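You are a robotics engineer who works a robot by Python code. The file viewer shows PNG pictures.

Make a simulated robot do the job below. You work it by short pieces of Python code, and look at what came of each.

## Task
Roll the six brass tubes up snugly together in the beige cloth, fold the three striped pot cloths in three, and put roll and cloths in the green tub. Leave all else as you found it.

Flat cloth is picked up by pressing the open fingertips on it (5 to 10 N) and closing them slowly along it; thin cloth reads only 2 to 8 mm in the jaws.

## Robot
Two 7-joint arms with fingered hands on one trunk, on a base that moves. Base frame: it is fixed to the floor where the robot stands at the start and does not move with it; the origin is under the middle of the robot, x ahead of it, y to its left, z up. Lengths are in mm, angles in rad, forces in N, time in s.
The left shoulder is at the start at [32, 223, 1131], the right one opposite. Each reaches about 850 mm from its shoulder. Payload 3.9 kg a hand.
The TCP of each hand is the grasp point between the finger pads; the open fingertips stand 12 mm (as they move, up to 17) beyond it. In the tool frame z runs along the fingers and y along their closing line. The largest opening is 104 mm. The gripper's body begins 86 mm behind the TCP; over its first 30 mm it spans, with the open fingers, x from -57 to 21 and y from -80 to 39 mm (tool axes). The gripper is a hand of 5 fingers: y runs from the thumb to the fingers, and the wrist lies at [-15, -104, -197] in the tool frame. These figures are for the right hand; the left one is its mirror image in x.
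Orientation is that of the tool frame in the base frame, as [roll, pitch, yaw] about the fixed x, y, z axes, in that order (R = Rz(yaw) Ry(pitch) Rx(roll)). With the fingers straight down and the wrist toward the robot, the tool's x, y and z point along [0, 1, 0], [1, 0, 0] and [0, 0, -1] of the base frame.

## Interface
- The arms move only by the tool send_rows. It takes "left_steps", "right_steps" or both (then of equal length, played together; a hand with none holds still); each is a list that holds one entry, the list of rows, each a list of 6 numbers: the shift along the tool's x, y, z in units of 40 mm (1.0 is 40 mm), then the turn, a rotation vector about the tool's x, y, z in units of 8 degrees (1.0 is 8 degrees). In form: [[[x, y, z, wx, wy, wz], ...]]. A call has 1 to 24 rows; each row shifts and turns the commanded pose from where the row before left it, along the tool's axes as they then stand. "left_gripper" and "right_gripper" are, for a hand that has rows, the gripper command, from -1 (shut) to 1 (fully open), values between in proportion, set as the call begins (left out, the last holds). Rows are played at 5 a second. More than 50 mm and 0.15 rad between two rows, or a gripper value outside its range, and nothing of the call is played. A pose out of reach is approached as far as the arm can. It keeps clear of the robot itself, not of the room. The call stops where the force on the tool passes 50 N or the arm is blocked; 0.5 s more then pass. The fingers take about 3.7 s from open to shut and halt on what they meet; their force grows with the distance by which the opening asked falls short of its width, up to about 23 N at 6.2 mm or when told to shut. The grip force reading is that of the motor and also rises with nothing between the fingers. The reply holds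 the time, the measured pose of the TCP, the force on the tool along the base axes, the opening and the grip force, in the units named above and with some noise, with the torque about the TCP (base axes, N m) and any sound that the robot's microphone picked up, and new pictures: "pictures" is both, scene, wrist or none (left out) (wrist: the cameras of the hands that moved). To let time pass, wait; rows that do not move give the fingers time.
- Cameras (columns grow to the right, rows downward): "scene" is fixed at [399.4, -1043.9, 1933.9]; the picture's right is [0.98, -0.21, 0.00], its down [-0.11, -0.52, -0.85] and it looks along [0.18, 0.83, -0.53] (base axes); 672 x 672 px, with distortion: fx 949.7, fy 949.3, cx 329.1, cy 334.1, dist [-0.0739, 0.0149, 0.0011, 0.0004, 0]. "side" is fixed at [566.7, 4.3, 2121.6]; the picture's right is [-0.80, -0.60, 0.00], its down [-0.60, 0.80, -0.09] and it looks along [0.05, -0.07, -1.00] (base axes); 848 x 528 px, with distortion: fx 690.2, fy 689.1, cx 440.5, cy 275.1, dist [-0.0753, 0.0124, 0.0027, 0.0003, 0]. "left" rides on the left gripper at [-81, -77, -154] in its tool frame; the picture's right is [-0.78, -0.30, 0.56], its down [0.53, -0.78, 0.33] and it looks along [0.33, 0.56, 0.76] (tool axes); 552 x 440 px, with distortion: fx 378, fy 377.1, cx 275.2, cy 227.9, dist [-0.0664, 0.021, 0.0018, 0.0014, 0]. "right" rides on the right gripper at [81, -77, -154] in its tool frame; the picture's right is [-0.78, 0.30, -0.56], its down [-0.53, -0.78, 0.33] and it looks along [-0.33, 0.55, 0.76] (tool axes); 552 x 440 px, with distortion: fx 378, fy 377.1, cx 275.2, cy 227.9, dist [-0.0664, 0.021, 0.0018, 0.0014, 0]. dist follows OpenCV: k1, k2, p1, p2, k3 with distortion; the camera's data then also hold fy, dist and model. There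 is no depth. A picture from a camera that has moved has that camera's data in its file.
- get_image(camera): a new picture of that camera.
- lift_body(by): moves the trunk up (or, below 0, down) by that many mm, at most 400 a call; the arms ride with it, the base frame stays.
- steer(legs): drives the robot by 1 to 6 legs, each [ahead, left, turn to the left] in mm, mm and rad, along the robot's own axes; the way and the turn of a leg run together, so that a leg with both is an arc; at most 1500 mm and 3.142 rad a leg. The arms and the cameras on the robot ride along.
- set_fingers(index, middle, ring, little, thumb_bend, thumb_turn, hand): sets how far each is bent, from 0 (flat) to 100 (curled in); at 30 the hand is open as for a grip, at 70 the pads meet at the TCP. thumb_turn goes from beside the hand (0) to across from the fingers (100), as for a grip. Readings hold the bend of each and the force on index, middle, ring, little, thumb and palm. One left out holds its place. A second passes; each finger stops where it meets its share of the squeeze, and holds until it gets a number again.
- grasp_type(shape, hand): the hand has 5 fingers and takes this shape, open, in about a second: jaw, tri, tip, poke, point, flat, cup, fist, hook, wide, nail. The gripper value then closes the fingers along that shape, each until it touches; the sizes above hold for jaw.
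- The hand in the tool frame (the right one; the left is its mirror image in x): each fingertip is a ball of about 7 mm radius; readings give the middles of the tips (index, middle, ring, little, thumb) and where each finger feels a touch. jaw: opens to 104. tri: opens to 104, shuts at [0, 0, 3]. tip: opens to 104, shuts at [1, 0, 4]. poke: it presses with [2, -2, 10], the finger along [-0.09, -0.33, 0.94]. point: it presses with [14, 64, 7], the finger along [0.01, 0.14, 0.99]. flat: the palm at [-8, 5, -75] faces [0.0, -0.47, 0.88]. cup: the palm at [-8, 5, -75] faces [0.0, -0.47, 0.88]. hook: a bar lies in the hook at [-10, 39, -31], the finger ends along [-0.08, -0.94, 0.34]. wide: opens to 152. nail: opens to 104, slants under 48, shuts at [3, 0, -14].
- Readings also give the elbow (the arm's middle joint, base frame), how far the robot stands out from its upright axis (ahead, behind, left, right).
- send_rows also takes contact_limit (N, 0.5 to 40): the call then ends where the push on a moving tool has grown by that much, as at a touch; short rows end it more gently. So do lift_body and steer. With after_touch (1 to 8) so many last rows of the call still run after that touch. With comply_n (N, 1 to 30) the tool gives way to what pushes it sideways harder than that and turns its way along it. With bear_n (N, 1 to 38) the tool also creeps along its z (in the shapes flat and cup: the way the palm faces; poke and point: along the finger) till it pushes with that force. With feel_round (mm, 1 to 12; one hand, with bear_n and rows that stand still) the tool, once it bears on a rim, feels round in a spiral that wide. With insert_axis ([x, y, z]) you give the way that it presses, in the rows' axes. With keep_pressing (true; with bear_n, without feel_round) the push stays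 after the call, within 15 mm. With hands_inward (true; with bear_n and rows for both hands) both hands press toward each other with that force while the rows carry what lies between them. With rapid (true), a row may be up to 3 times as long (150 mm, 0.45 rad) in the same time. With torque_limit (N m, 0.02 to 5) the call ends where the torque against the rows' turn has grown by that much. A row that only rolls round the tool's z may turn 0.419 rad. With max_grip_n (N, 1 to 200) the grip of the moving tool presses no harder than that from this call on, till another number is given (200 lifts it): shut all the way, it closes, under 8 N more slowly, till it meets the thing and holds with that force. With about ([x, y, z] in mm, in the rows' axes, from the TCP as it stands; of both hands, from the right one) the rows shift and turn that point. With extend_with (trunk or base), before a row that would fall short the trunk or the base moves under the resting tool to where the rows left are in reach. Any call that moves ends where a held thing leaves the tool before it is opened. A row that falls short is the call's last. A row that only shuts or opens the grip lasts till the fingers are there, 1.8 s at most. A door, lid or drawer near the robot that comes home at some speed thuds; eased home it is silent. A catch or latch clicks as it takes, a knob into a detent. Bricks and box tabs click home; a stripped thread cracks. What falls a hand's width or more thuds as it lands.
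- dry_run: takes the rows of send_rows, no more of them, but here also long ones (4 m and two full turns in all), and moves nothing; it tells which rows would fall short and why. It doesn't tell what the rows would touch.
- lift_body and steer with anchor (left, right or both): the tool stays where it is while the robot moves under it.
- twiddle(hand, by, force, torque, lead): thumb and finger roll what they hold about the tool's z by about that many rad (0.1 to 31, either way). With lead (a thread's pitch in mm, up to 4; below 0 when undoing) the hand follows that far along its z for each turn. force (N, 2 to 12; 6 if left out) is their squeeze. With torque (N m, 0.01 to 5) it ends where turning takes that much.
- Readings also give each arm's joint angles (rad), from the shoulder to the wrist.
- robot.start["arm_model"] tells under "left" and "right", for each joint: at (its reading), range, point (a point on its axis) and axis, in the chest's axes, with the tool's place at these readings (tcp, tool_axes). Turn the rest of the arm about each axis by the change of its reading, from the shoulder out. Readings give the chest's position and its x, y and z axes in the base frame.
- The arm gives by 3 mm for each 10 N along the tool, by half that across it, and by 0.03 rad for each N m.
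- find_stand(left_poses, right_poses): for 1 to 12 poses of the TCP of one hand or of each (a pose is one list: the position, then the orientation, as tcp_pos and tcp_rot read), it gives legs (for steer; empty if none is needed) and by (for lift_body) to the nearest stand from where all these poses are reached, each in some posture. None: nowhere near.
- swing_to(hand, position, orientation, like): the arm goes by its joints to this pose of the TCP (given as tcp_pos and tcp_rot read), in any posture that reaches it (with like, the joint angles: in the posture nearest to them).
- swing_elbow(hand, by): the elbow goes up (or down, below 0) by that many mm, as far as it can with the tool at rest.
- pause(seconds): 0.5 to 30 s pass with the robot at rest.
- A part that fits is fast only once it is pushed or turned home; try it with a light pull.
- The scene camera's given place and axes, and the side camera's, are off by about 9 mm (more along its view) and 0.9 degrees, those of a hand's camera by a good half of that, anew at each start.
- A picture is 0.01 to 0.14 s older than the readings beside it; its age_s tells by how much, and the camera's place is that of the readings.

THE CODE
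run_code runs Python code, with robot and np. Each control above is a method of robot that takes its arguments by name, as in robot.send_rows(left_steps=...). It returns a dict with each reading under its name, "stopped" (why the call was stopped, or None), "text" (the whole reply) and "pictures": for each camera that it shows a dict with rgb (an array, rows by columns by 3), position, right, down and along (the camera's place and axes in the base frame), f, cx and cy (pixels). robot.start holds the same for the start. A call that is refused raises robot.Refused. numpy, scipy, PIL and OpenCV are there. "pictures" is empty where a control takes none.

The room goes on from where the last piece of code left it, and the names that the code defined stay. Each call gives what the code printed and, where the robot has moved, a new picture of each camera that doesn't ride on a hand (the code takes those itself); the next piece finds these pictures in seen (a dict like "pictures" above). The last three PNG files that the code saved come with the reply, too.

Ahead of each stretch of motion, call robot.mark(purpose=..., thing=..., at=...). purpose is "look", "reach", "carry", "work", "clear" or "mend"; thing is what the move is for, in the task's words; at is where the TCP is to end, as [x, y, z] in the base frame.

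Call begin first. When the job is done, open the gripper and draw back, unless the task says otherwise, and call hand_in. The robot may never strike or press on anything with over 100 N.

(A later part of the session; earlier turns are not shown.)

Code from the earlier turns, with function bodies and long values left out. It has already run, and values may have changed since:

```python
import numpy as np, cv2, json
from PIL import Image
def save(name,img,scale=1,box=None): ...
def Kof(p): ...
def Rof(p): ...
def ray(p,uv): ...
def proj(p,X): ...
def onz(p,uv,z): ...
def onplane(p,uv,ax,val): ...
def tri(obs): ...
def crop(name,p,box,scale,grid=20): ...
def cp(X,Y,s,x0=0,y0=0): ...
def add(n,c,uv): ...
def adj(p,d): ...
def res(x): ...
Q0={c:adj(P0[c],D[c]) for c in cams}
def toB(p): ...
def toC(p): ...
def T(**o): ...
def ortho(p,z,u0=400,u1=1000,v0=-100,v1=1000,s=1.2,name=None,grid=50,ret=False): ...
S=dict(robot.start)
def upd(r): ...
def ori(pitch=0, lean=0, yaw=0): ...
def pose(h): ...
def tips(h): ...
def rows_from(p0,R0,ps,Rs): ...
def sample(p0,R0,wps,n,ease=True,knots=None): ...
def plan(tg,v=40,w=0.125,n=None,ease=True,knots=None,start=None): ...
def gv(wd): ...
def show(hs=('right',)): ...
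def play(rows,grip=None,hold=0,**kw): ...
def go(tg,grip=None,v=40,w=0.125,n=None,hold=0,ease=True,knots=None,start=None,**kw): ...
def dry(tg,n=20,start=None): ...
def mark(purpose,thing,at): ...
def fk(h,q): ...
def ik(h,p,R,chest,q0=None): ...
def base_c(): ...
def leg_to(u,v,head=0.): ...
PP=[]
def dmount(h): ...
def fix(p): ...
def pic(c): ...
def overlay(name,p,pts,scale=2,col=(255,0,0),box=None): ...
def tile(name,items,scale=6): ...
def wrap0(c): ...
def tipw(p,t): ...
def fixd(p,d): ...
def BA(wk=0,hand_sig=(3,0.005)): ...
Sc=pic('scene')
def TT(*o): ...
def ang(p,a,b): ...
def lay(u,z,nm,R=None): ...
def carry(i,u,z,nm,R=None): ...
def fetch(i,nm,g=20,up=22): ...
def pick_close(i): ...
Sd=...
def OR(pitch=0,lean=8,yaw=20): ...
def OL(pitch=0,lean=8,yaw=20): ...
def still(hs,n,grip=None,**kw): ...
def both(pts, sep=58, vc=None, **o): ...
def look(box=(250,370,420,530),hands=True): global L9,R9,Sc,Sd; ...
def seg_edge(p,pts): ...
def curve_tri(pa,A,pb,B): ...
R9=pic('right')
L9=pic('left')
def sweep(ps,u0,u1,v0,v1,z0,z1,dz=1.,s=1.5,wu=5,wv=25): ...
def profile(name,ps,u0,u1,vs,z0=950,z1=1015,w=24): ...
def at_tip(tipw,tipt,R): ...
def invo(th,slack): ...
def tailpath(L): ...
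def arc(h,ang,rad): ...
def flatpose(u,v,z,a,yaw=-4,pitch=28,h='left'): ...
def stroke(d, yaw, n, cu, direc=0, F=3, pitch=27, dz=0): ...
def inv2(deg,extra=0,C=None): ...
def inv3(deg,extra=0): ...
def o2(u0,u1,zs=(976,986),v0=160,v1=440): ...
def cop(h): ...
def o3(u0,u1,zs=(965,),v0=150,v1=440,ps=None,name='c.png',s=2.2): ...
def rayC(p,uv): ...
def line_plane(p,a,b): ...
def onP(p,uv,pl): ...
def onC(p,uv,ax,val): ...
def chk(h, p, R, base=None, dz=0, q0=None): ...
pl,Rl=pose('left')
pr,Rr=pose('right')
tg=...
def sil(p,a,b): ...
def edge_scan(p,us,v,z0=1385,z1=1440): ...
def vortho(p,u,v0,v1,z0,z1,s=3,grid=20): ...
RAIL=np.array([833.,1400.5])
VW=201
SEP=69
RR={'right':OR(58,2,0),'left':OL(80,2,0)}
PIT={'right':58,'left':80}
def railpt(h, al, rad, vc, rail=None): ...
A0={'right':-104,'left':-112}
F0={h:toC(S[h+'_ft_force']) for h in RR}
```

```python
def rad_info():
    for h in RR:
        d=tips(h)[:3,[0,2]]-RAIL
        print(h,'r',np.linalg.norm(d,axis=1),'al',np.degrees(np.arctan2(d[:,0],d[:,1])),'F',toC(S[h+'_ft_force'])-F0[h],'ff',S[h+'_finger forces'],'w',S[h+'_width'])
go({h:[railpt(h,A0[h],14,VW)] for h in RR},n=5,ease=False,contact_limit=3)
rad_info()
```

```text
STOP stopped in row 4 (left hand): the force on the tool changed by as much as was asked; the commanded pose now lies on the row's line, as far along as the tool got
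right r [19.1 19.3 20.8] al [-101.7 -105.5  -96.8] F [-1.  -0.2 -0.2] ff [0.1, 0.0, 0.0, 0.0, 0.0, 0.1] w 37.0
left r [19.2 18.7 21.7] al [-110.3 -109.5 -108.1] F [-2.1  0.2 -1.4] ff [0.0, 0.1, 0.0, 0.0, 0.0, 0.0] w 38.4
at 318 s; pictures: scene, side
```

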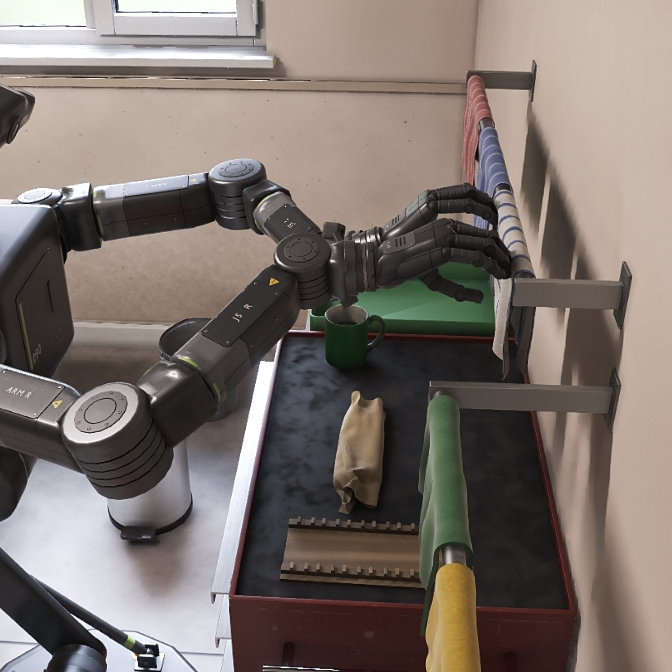

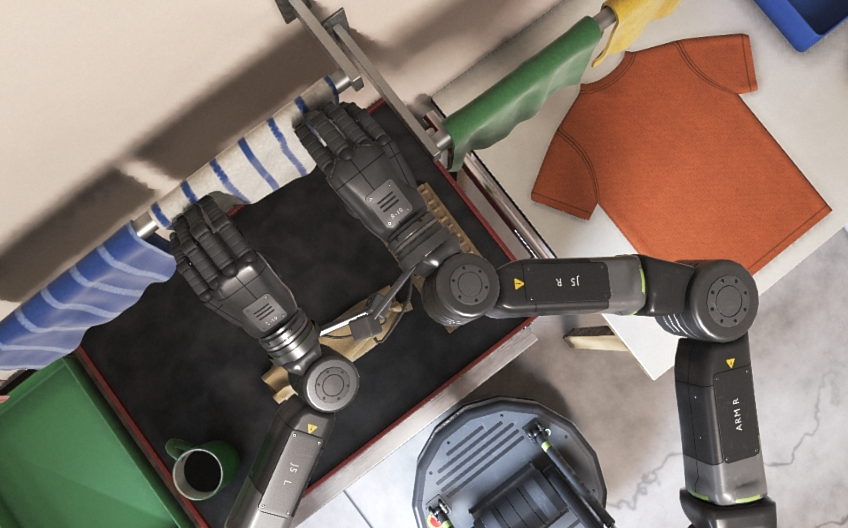

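```python
TT0=np.array([0,26.2,3.9])
def railpt(h,al,rad,vc,t=TT0):
    a=np.radians(al)
    return at_tip([RAIL[0]+rad*np.sin(a),vc+(SEP if h=='left' else -SEP),RAIL[1]+rad*np.cos(a)],t,RR[h]),RR[h]
A1={h:90-PIT[h] for h in RR}
mark('work','white striped pot cloth: stroke it over the rail to its third',[830,VW,1395])
N=10
go({h:[railpt(h,a,18.0,VW) for a in np.linspace(A0[h],A1[h],N+1)[1:]] for h in RR},n=N,ease=False,knots=np.linspace(0,1,N+1))
rad_info()
look((440,140,560,420))
Image.fromarray(np.vstack([vortho(p,819,40,380,1270,1430,s=3.5) for p in (R9,L9)])).save('c.png')
```

```text
right r [18.  18.6 19.3] al [36.9 38.4 27.3] F [ 1.  -0.2  0.7] ff [0.0, 0.0, 0.1, 0.0, 0.0, 0.1] w 37.8
left r [18.3 18.8 17.8] al [14.2 14.6  5.3] F [0.7 0.2 1.8] ff [0.0, 0.0, 0.1, 0.0, 0.1, 0.1] w 38.9
at 321 s; pictures: scene, side, a.png, b.png, c.png
```

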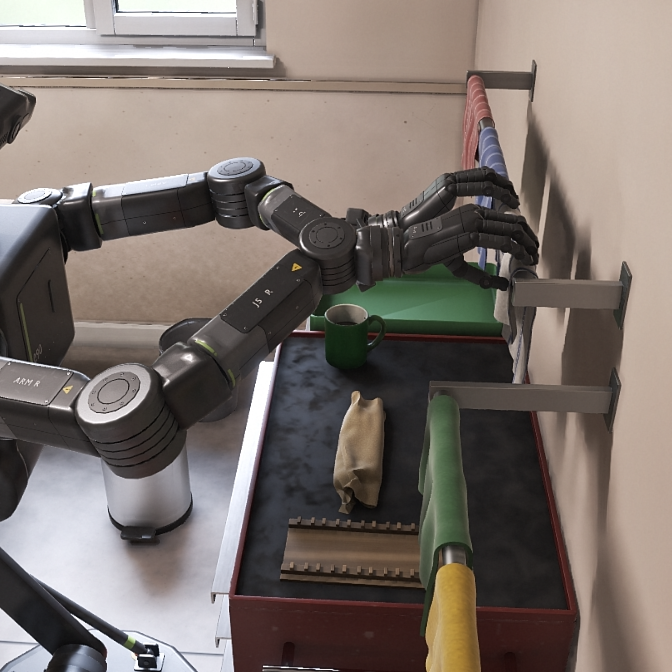

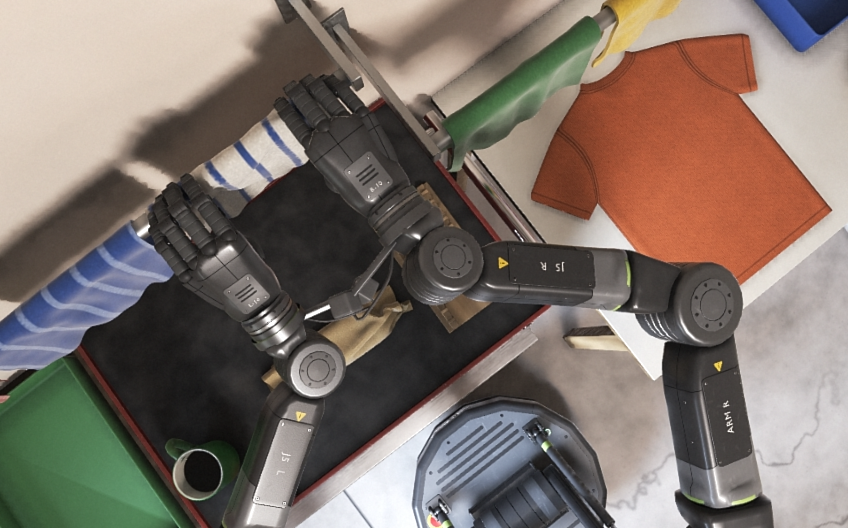

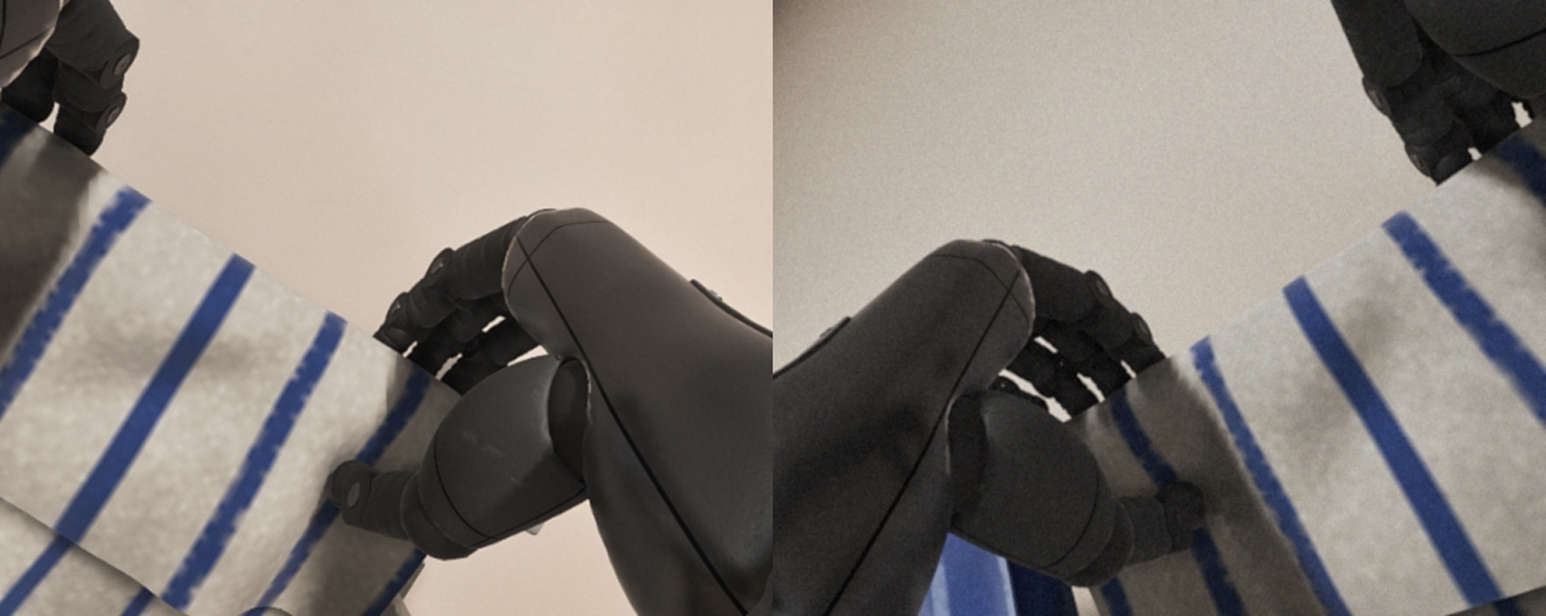

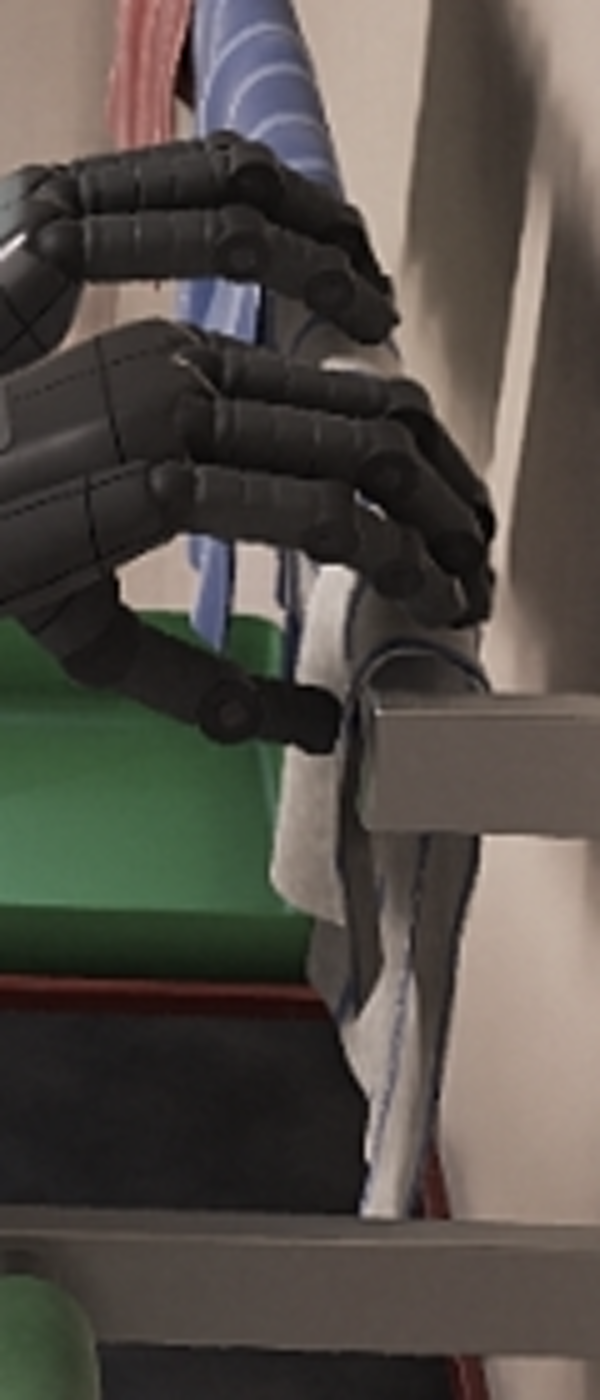

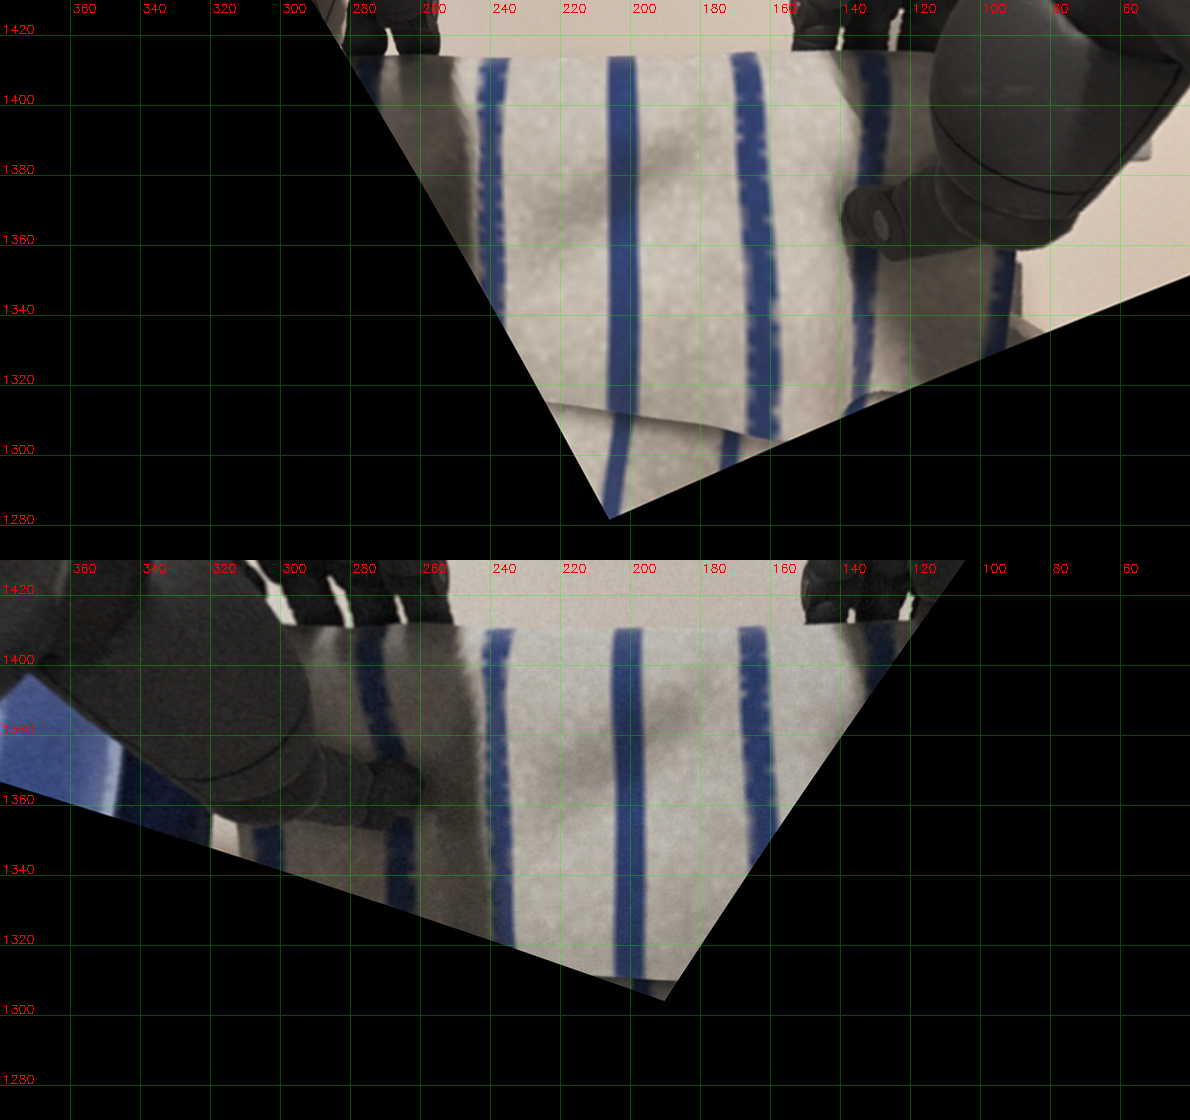

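```python
crop('b.png',Sc,(480,290,550,420),9,grid=10)
ortho(Sd,1308,760,880,40,380,s=4.5,name='a.png',grid=20)
print(onC(Sc,(509,344),1,92))
for p in (R9,L9): print(toC(p['position']))
old=[p for p in PP if p['cam']=='right'][-2]
Image.fromarray(vortho(old,817,40,380,1230,1430,s=3.5)).save('c.png')
```

```text
[ 825.    92.  1308.7]
[ 649.   208.2 1412.7]
[ 657.6  187.8 1347.7]
at 321 s; pictures: b.png, a.png, c.png
```

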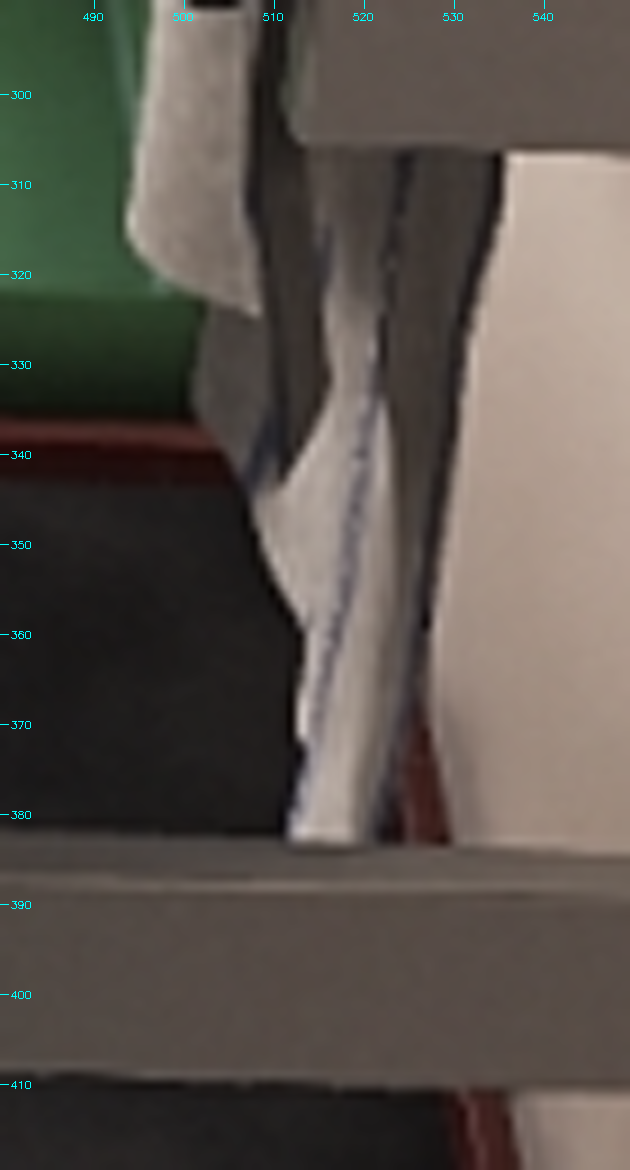

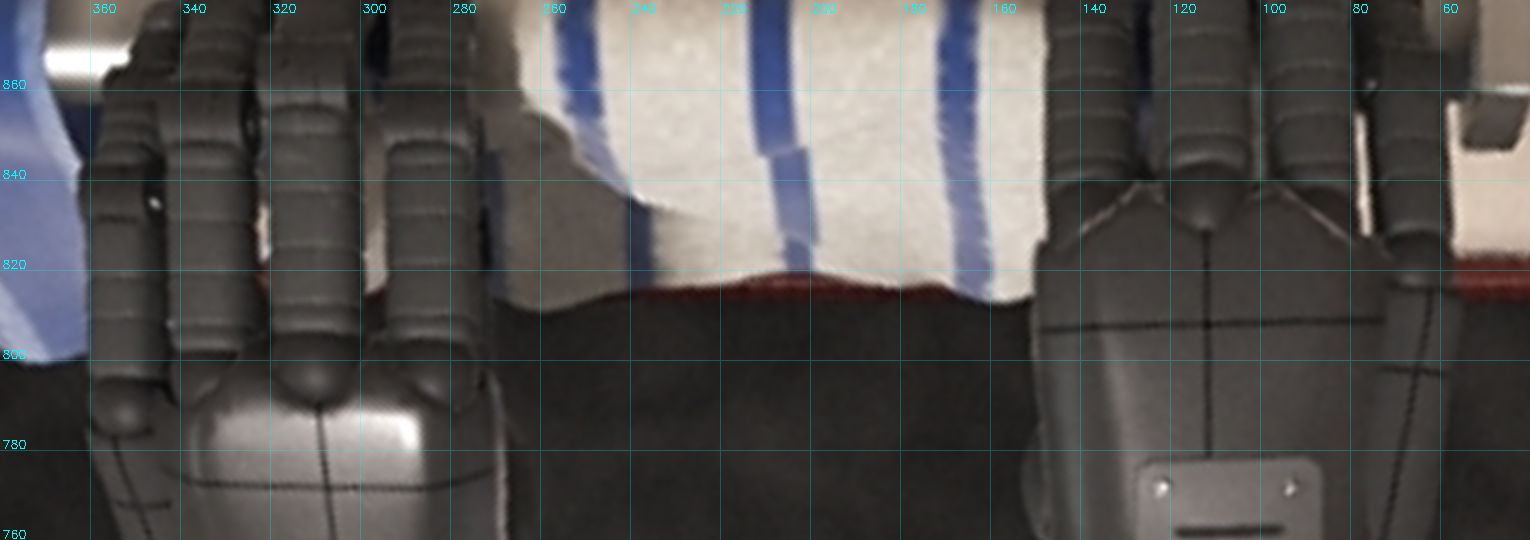

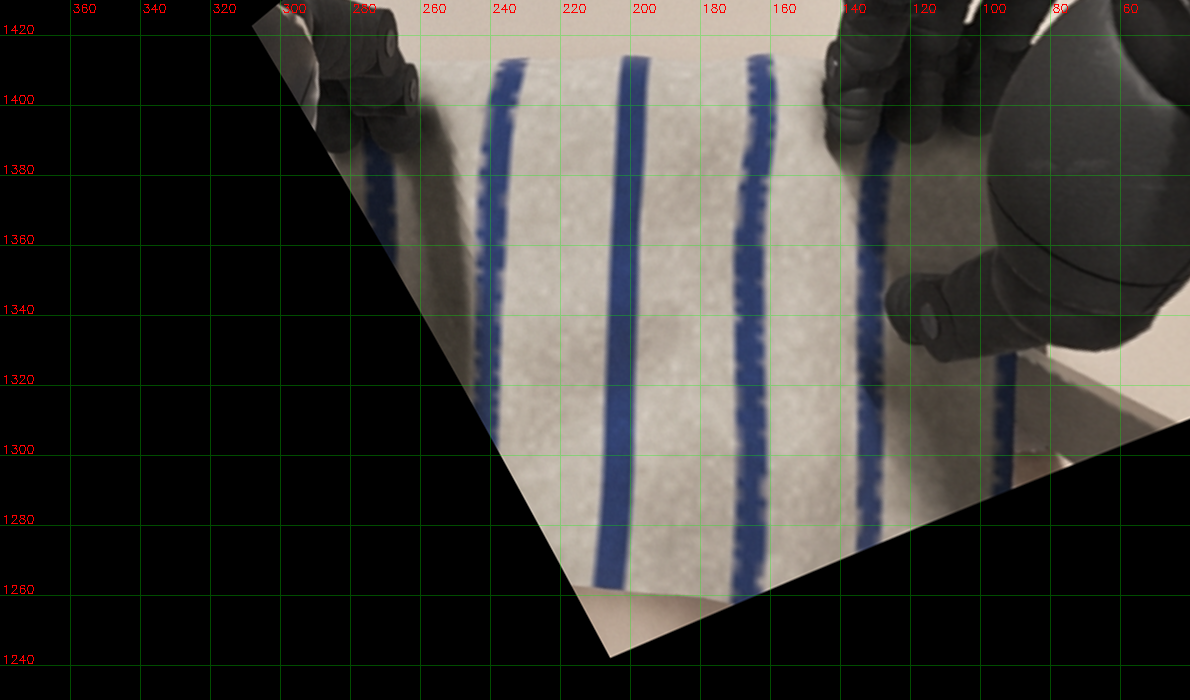

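```python
mark('reach','white striped pot cloth: pinch at its third',[805,VW,1412])
def pinch_off(dy=8.0):
    tg={}
    for h in RR:
        p,R=pose(h);y,z=R[:,1],R[:,2]
        tg[h]=[(p+y*dy*0.3,R),(p+y*dy,R),(p+y*dy,R),(p+y*dy-z*10,R),(p+y*dy-z*22,R),(p+y*dy-z*32,R)]
    return go(tg,grip={'left':0,'right':0},n=18,ease=False,knots=np.array([0,1,3,5,8.5,15,18])/18,max_grip_n=12)
pinch_off()
show(['left','right'])
look((440,140,560,420))
```

```text
left t 324.6 tcp [ 799.3  271.6 1406.2] z [ 98.  -3. -18.] y [18.  0. 98.] F [0.3 0.1 0.6] w 1.3 g 11.2 ff [0.0, 0.1, 0.0, 0.0, 0.1, 0.0] elbow [ 426.8  551.1 1316. ] stopped None
right t 324.6 tcp [ 803.9  130.9 1418.6] z [ 84.   3. -53.] y [53.  1. 84.] F [ 0.2  0.2 -0.2] w 3.4 g 11.8 ff [0.1, 0.0, 0.0, 0.0, 0.0, 0.1] elbow [ 394.2 -105.3 1332. ] stopped None
at 325 s; pictures: scene, side, a.png, b.png
```

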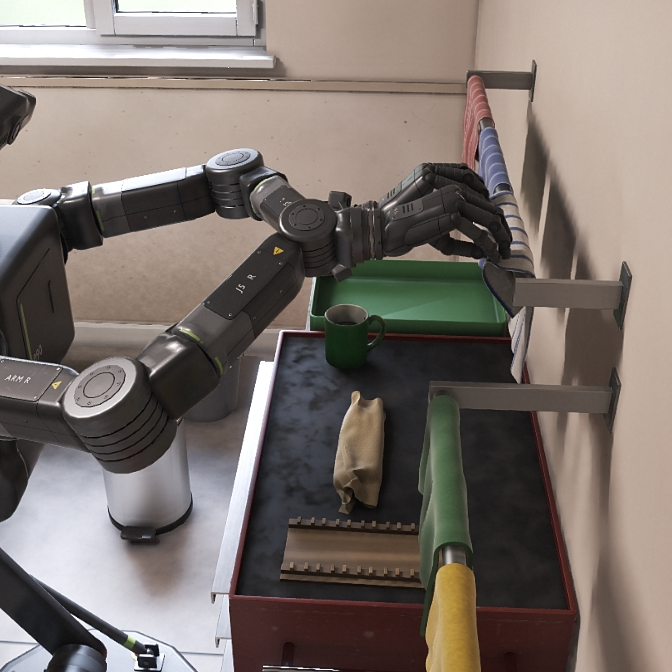

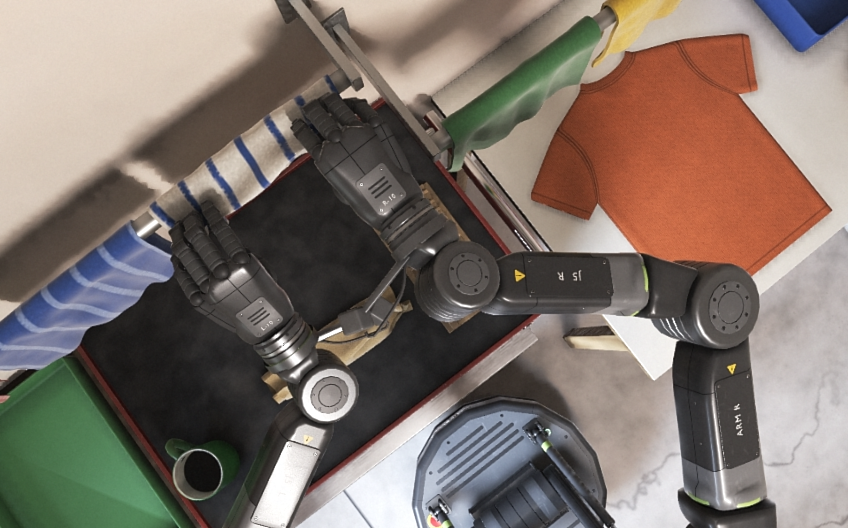

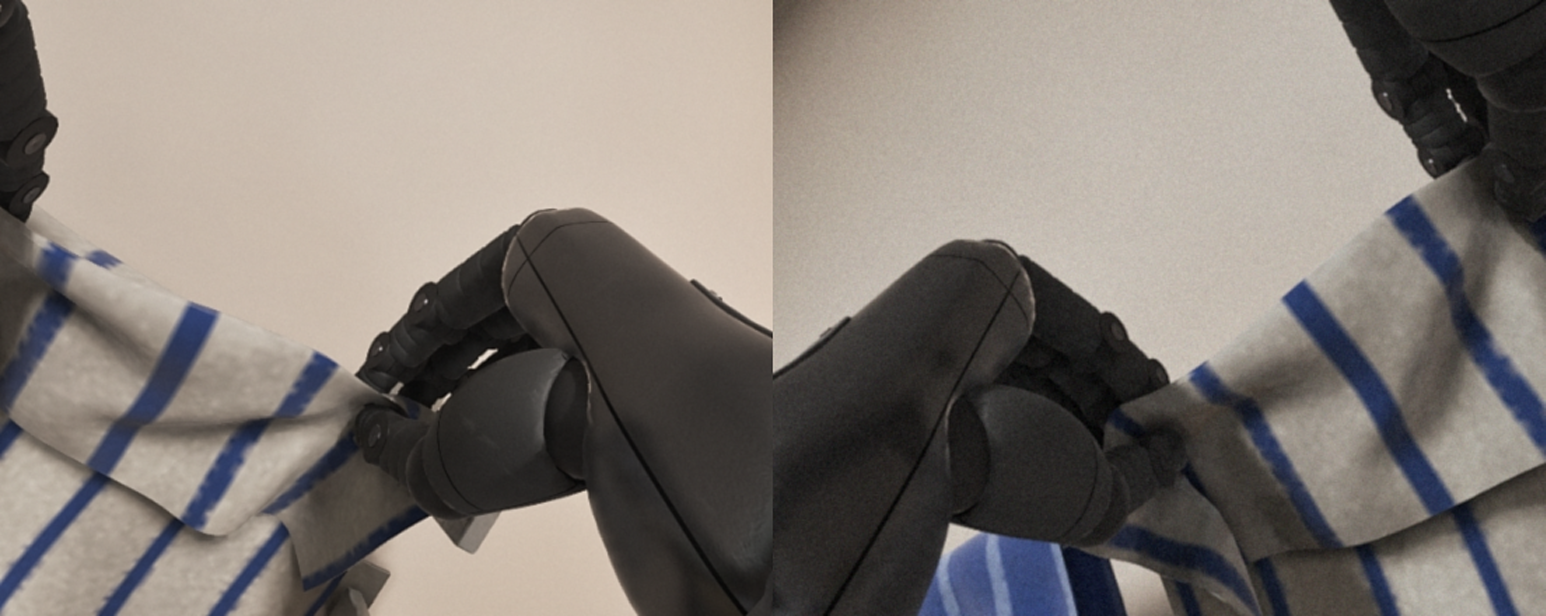

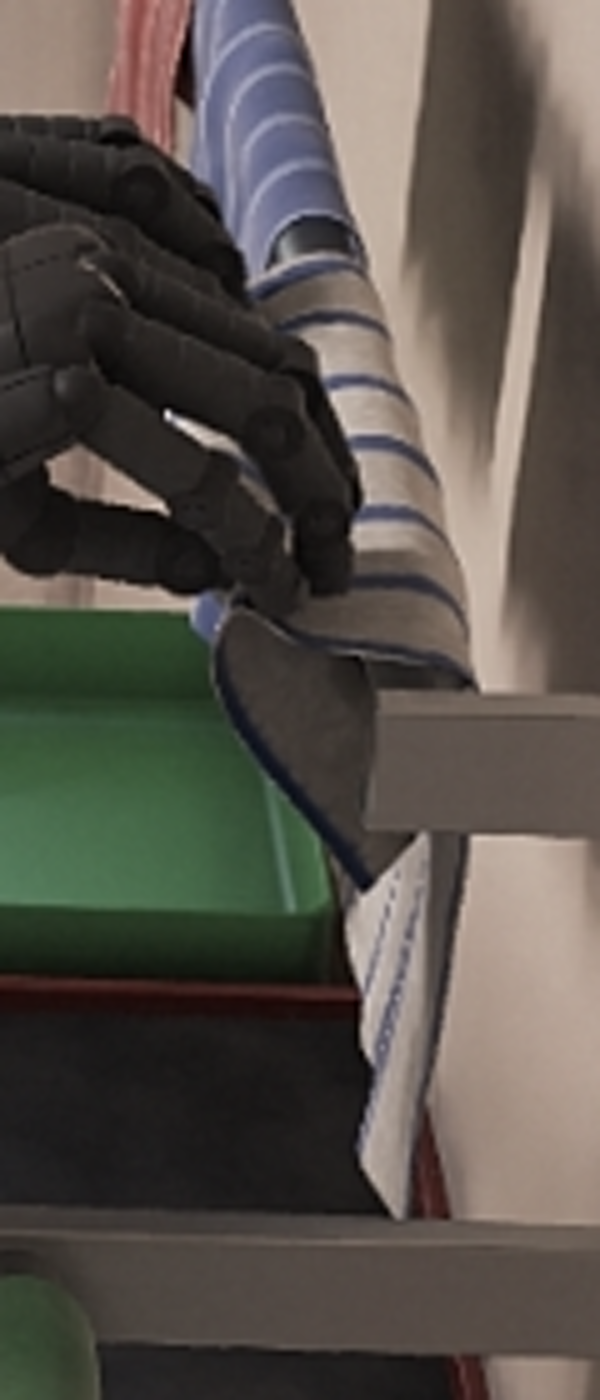

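```python
P={'tubfar':((897,801,1030),20,40),'tublow':((790,801,965),20,40),'tubnear':((610,801,965),20,40),'tubhi':((770,801,1230),20,40),'blue':((830,462,1400),58,80),'red':((830,738,1400),58,80)}
for bv in (620,680):
    print('base v',bv)
    for k,(p,a,b) in P.items():
        q,e,el=chk('right',np.array(p)+[0,-69,0],OR(a,2,0),base=(99,bv),q0=np.array([1.4,.6,-1.4,1.5,.5,-.9,1.2]));q2,e2,el2=chk('left',np.array(p)+[0,69,0],OL(b,2,0),base=(99,bv),q0=np.array([1.4,.6,-1.4,1.5,.5,-.9,1.2]))
        print(k,q.round(2),round(e,1),el.round(),'|',q2.round(2),round(e2,1),el2.round())
    q,e,el=chk('right',[645,200,970],OR(0,2,0),base=(99,bv));q2,e2,el2=chk('left',[645,400,970],OL(0,2,0),base=(99,bv));print('roll',q.round(2),round(e,1),el.round(),'|',q2.round(2),round(e2,1),el2.round())
print(S['stands out'],base_c())
```

```text
base v 620
tubfar [ 1.4 -0.4 -1.5  0.1  0.6 -0.5  1.1] 56.7 [ 405.  539. 1211.] | [ 1.2  0.4 -1.2  0.8  0.  -0.3  1.3] 0.0 [ 400.  965. 1156.]
tublow [ 1.3 -0.3 -1.5  0.6  0.4 -0.8  1.3] 0.0 [ 411.  503. 1171.] | [ 0.9  0.7 -1.2  1.4 -0.3 -0.6  1.6] 0.0 [ 327. 1041. 1110.]
tubnear [ 1.2  0.  -1.6  1.6  0.2 -1.5  1.6] 0.0 [ 416.  409. 1132.] | [ 0.9  1.1 -1.5  2.  -0.5 -1.   1.8] 0.0 [ 242. 1125. 1155.]
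tubhi [ 1.7 -0.2 -1.3  0.8  0.7 -1.2  1.1] 0.0 [ 429.  474. 1306.] | [ 1.5  0.9 -1.3  1.7  0.5 -0.8  1.1] 0.0 [ 336. 1083. 1253.]
blue [ 1.7  0.7 -1.3  1.3  0.4 -0.7  1.1] 0.0 [ 380.  208. 1300.] | [ 1.7 -0.1 -1.6  0.9 -0.4 -1.   1.8] 0.0 [ 435.  793. 1303.]
red [ 1.8  0.  -1.4  1.   0.2 -1.   1.3] 0.0 [ 433.  414. 1334.] | [ 1.4  0.6 -1.1  1.4 -0.5 -0.7  1.6] 0.0 [ 395. 1008. 1231.]
roll [ 1.4  1.2 -1.6  1.5  1.2 -0.8  0.5] 0.0 [ 254.  101. 1229.] | [ 1.4 -0.4 -1.6  0.8  0.8 -1.2  1.3] 3.8 [ 400.  695. 1196.]
base v 680
tubfar [ 1.4 -0.3 -1.6  0.1  0.8 -0.5  0.9] 35.6 [ 415.  577. 1213.] | [ 1.2  0.4 -1.3  0.8 -0.  -0.4  1.4] 0.0 [ 410.  998. 1157.]
tublow [ 1.3 -0.  -1.5  0.9  0.3 -0.9  1.3] 0.0 [ 426.  487. 1163.] | [ 1.   0.6 -1.3  1.4 -0.3 -0.7  1.6] 0.0 [ 351. 1075. 1113.]
tubnear [ 1.2  0.2 -1.6  1.7  0.2 -1.5  1.6] 0.0 [ 411.  409. 1129.] | [ 0.9  0.9 -1.5  2.1 -0.5 -1.1  1.8] 0.0 [ 277. 1155. 1129.]
tubhi [ 1.7  0.  -1.3  1.1  0.7 -1.3  1.1] 0.0 [ 439.  468. 1302.] | [ 1.5  0.8 -1.3  1.7  0.4 -1.   1.2] 0.0 [ 365. 1113. 1252.]
blue [ 1.7  0.8 -1.3  1.3  0.5 -0.6  1. ] 0.0 [ 359.  242. 1300.] | [ 1.8 -0.3 -1.7  0.5 -0.3 -0.9  1.9] 0.0 [ 411.  773. 1311.]
red [ 1.8  0.2 -1.4  1.1  0.2 -1.   1.3] 0.0 [ 433.  417. 1325.] | [ 1.5  0.5 -1.2  1.4 -0.5 -0.8  1.6] 0.0 [ 413. 1036. 1248.]
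roll [ 1.3  1.2 -1.4  1.4  1.4 -0.8  0.2] 0.0 [ 243.  157. 1222.] | [ 1.3 -0.4 -1.6  0.8  0.7 -1.1  1.4] 41.9 [ 399.  755. 1190.]
[720.0, 320.0, 340.0, 450.0] (array([ 98.8, 270.3]), np.float64(0.008016692563109717))
at 325 s; pictures: none, as the robot has not moved
```

```python
qq=np.array([1.4,.6,-1.4,1.5,.5,-.9,1.2])
P={'tubfar':((890,801,1035),28,50),'tublow':((790,801,962),22,44),'tubnear':((610,801,962),20,42),'tubhi':((770,801,1250),28,50),'blue':((830,462,1400),58,80),'blueup':((720,470,1480),45,67),'red':((830,738,1400),58,80)}
for bv,dz in ((670,-60),(670,-110),(700,-80)):
    print('base v',bv,dz)
    for k,(p,a,b) in P.items():
        q,e,el=chk('right',np.array(p)+[0,-69,0],OR(a,2,0),base=(122,bv),dz=dz,q0=qq);q2,e2,el2=chk('left',np.array(p)+[0,69,0],OL(b,2,0),base=(122,bv),dz=dz,q0=qq)
        print(k,q.round(2),round(e,1),el.round(),'|',q2.round(2),round(e2,1),el2.round())
Image.fromarray(cv2.resize(Q0['scene']['rgb'],None,fx=2,fy=2,interpolation=cv2.INTER_CUBIC)).save('a.png')
```

```text
base v 670 -60
tubfar [ 1.5 -0.3 -1.4  0.3  0.5 -0.7  1.1] 0.0 [ 444.  557. 1174.] | [ 1.2  0.5 -1.2  1.2 -0.3 -0.6  1.5] 0.0 [ 409. 1041. 1092.]
tublow [ 1.3  0.  -1.5  1.1  0.3 -1.1  1.4] 0.0 [ 456.  456. 1125.] | [ 1.   0.7 -1.3  1.6 -0.3 -0.8  1.6] 0.0 [ 359. 1097. 1073.]
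tubnear [ 1.3  0.2 -1.5  1.8  0.3 -1.6  1.6] 0.0 [ 447.  407. 1101.] | [ 1.   1.1 -1.5  2.2 -0.4 -1.2  1.7] 0.0 [ 285. 1166. 1097.]
tubhi [ 1.8  0.  -1.3  1.2  0.7 -1.3  1.1] 0.0 [ 455.  454. 1278.] | [ 1.6  0.8 -1.3  1.8  0.3 -1.   1.2] 0.0 [ 373. 1119. 1206.]
blue [ 1.8  0.8 -1.3  1.3  0.6 -0.7  0.9] 0.0 [ 380.  236. 1269.] | [ 1.8 -0.2 -1.6  0.7 -0.3 -1.   1.7] 0.0 [ 438.  791. 1281.]
blueup [ 2.   0.7 -1.1  1.4  1.  -1.2  0.6] 0.0 [ 359.  238. 1322.] | [ 2.  -0.1 -1.3  1.1  0.2 -1.3  1.3] 0.0 [ 422.  833. 1351.]
red [ 1.9  0.1 -1.3  1.1  0.3 -1.   1.2] 0.0 [ 447.  417. 1302.] | [ 1.6  0.5 -1.2  1.4 -0.3 -0.8  1.5] 0.0 [ 431. 1036. 1214.]
base v 670 -110
tubfar [ 1.6 -0.3 -1.4  0.3  0.6 -0.7  1. ] 0.0 [ 447.  552. 1148.] | [ 1.3  0.6 -1.2  1.2 -0.1 -0.6  1.4] 0.0 [ 414. 1049. 1071.]
tublow [ 1.4  0.  -1.5  1.1  0.4 -1.1  1.3] 0.0 [ 461.  452. 1102.] | [ 1.1  0.8 -1.3  1.6 -0.1 -0.8  1.5] 0.0 [ 364. 1106. 1048.]
tubnear [ 1.4  0.2 -1.5  1.9  0.4 -1.7  1.6] 0.0 [ 457.  408. 1087.] | [ 1.1  1.1 -1.4  2.3 -0.2 -1.2  1.6] 0.0 [ 288. 1171. 1068.]
tubhi [ 1.9 -0.  -1.3  1.   0.7 -1.3  1. ] 0.0 [ 447.  469. 1255.] | [ 1.7  0.8 -1.3  1.7  0.5 -1.   1.1] 0.0 [ 378. 1112. 1183.]
blue [ 1.9  0.7 -1.2  1.2  0.7 -0.7  0.7] 0.0 [ 386.  255. 1246.] | [ 1.9 -0.3 -1.6  0.6 -0.2 -0.8  1.7] 0.0 [ 423.  772. 1256.]
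blueup [ 2.1  0.6 -1.1  1.2  1.  -1.2  0.5] 0.0 [ 364.  266. 1303.] | [ 2.1 -0.2 -1.3  0.9  0.3 -1.2  1.2] 0.0 [ 401.  815. 1328.]
red [ 2.   0.1 -1.3  1.   0.4 -1.   1.1] 0.0 [ 437.  436. 1281.] | [ 1.7  0.5 -1.2  1.3 -0.2 -0.8  1.4] 0.0 [ 432. 1026. 1196.]
base v 700 -80
tubfar [ 1.5 -0.1 -1.4  0.6  0.5 -0.8  1.1] 0.0 [ 459.  534. 1158.] | [ 1.2  0.5 -1.3  1.2 -0.2 -0.6  1.5] 0.0 [ 420. 1059. 1087.]
tublow [ 1.4  0.1 -1.5  1.2  0.4 -1.1  1.3] 0.0 [ 458.  454. 1114.] | [ 1.1  0.7 -1.4  1.6 -0.2 -0.9  1.6] 0.0 [ 375. 1114. 1062.]
tubnear [ 1.3  0.3 -1.5  1.9  0.3 -1.6  1.6] 0.0 [ 446.  408. 1095.] | [ 1.   1.  -1.5  2.3 -0.3 -1.3  1.6] 0.0 [ 309. 1179. 1071.]
tubhi [ 1.8  0.1 -1.3  1.2  0.7 -1.4  1.1] 0.0 [ 453.  460. 1267.] | [ 1.6  0.7 -1.3  1.8  0.4 -1.1  1.2] 0.0 [ 390. 1129. 1199.]
blue [ 1.9  0.8 -1.3  1.2  0.7 -0.7  0.7] 0.0 [ 374.  262. 1257.] | [ 1.9 -0.4 -1.6  0.5 -0.2 -0.8  1.7] 3.0 [ 417.  775. 1268.]
blueup [ 2.1  0.7 -1.1  1.3  1.  -1.2  0.5] 0.0 [ 355.  267. 1308.] | [ 2.1 -0.2 -1.3  0.9  0.3 -1.2  1.3] 0.0 [ 403.  824. 1344.]
red [ 1.9  0.2 -1.3  1.1  0.3 -1.   1.1] 0.0 [ 442.  427. 1289.] | [ 1.7  0.4 -1.2  1.4 -0.3 -0.8  1.4] 0.0 [ 440. 1043. 1213.]
at 325 s; pictures: a.png
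```

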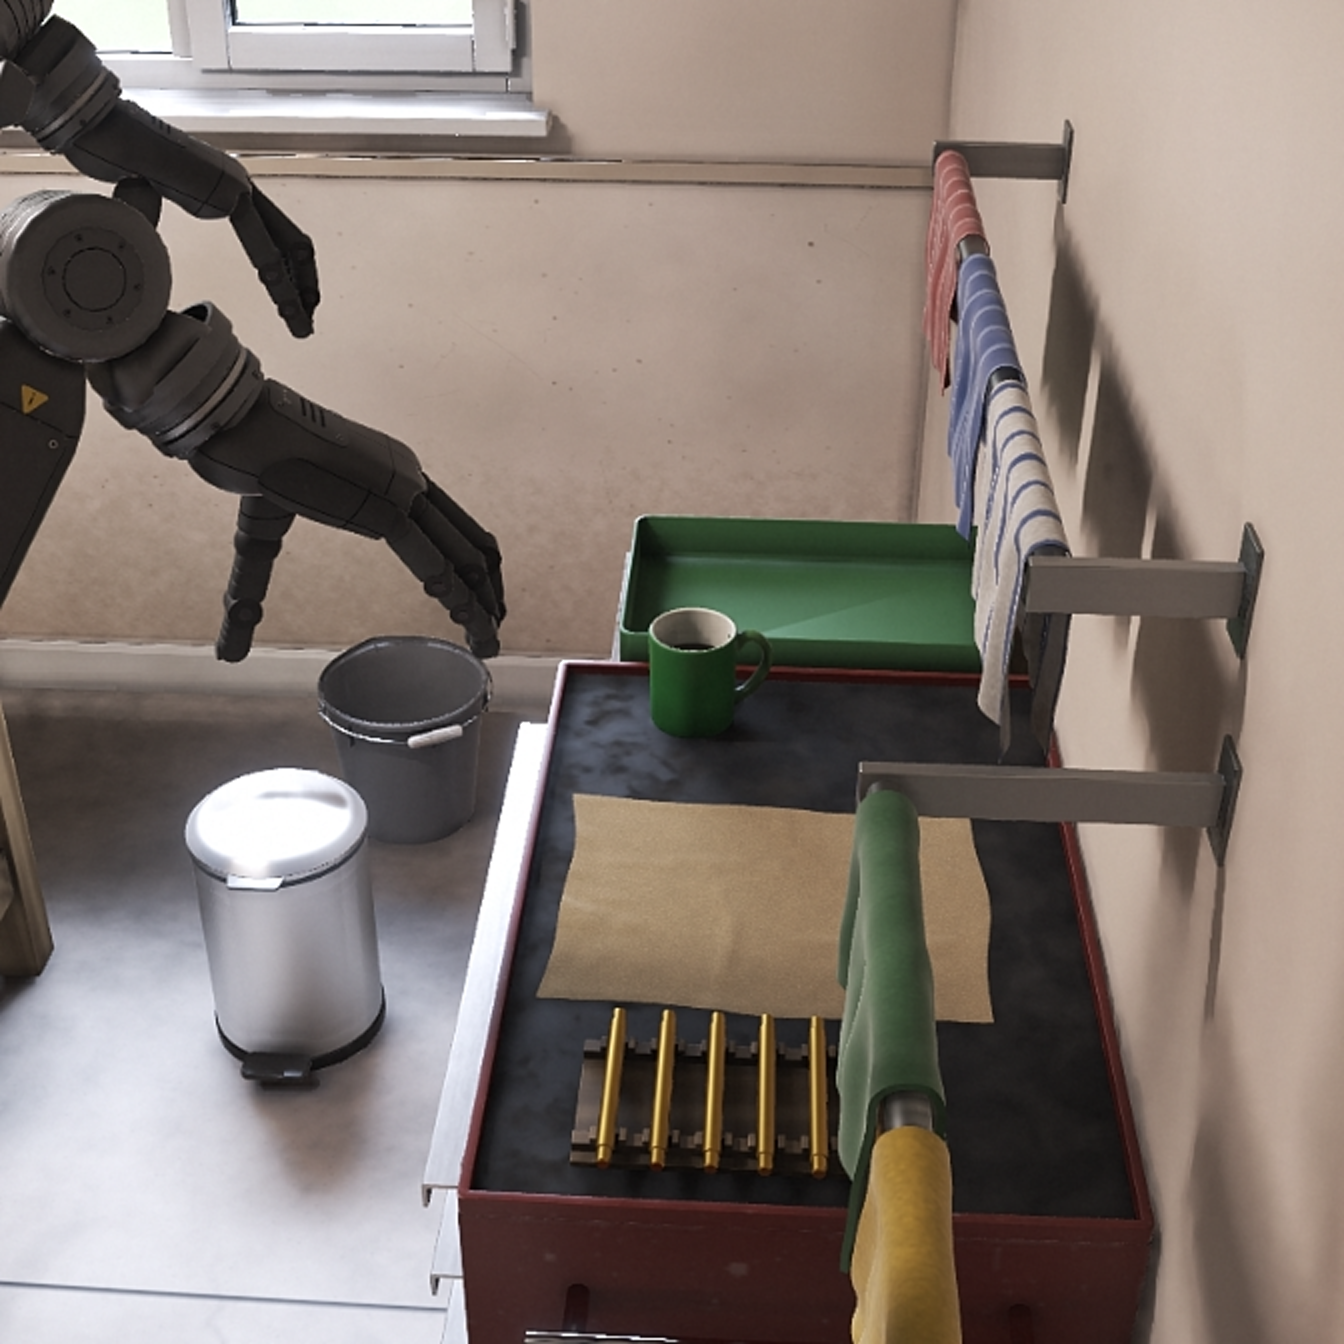

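```python
def two(pts,dp=22,sep=None,lean=2):
    sep=SEP if sep is None else sep
    return {'right':[([u,v-sep,z],OR(p,lean,0)) for u,v,z,p in pts],'left':[([u,v+sep,z],OL(p+dp,lean,0)) for u,v,z,p in pts]}
mark('carry','white striped pot cloth',[745,801,1290])
tg=two([(760,201,1470,46),(700,205,1535,36),(668,270,1470,30),(700,380,1300,24)],sep=70)
dry(tg,n=20)
for h in tg: print([chk(h,*w)[1].round(1) for w in tg[h]])
```

```text
every row is in reach
left fingertips at the last pose, as now bent (base frame): [[801.0, 235.0, 1301.0], [804.0, 253.0, 1300.0], [810.0, 268.0, 1307.0], [802.0, 286.0, 1308.0], [792.0, 244.0, 1294.0]]
right fingertips at the last pose, as now bent (base frame): [[767.0, 114.0, 1300.0], [762.0, 97.0, 1301.0], [757.0, 81.0, 1304.0], [745.0, 68.0, 1312.0], [753.0, 111.0, 1297.0]]
[np.float64(0.0), np.float64(0.0), np.float64(0.0), np.float64(0.0)]
[np.float64(0.0), np.float64(0.0), np.float64(0.0), np.float64(0.0)]
at 325 s; pictures: scene, side
```

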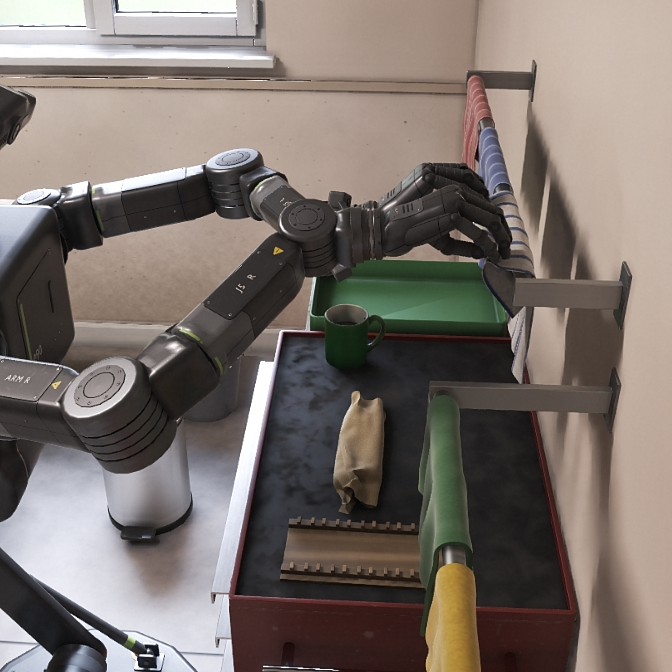

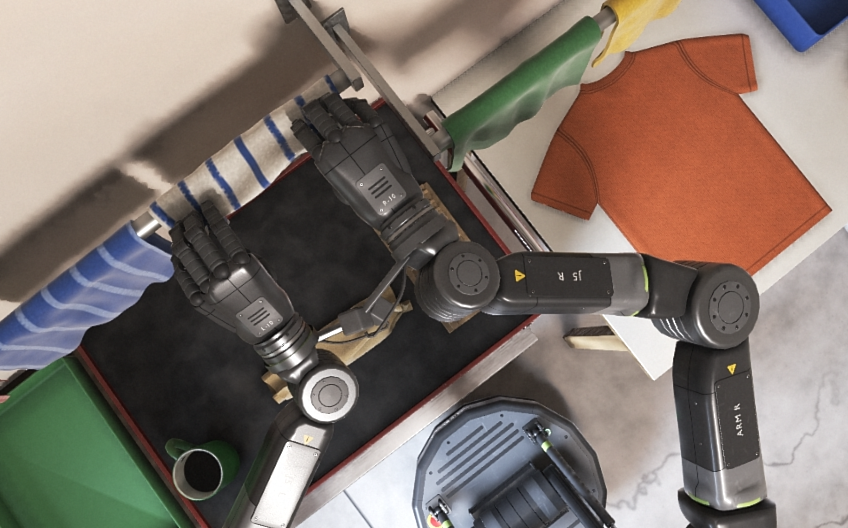

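```python
go(tg,v=30,w=0.1,max_grip_n=15)
show(['left','right'])
look((300,150,520,420))
```

```text
left t 333.1 tcp [ 701.   452.3 1299.7] z [ 72.  -4. -69.] y [69. -0. 72.] F [ 0.1 -0.1  0.4] w 0.0 g 14.9 ff [0.0, 0.0, 0.1, 0.0, 0.0, 0.0] elbow [ 332.1  729.1 1304. ] stopped None
right t 333.1 tcp [ 700.7  310.6 1300.3] z [ 41.   4. -91.] y [91.  1. 41.] F [0.2 0.3 0. ] w 2.9 g 15.7 ff [0.0, 0.0, 0.0, 0.0, 0.0, 0.0] elbow [ 420.   10. 1368.] stopped None
at 333 s; pictures: scene, side, a.png, b.png
```

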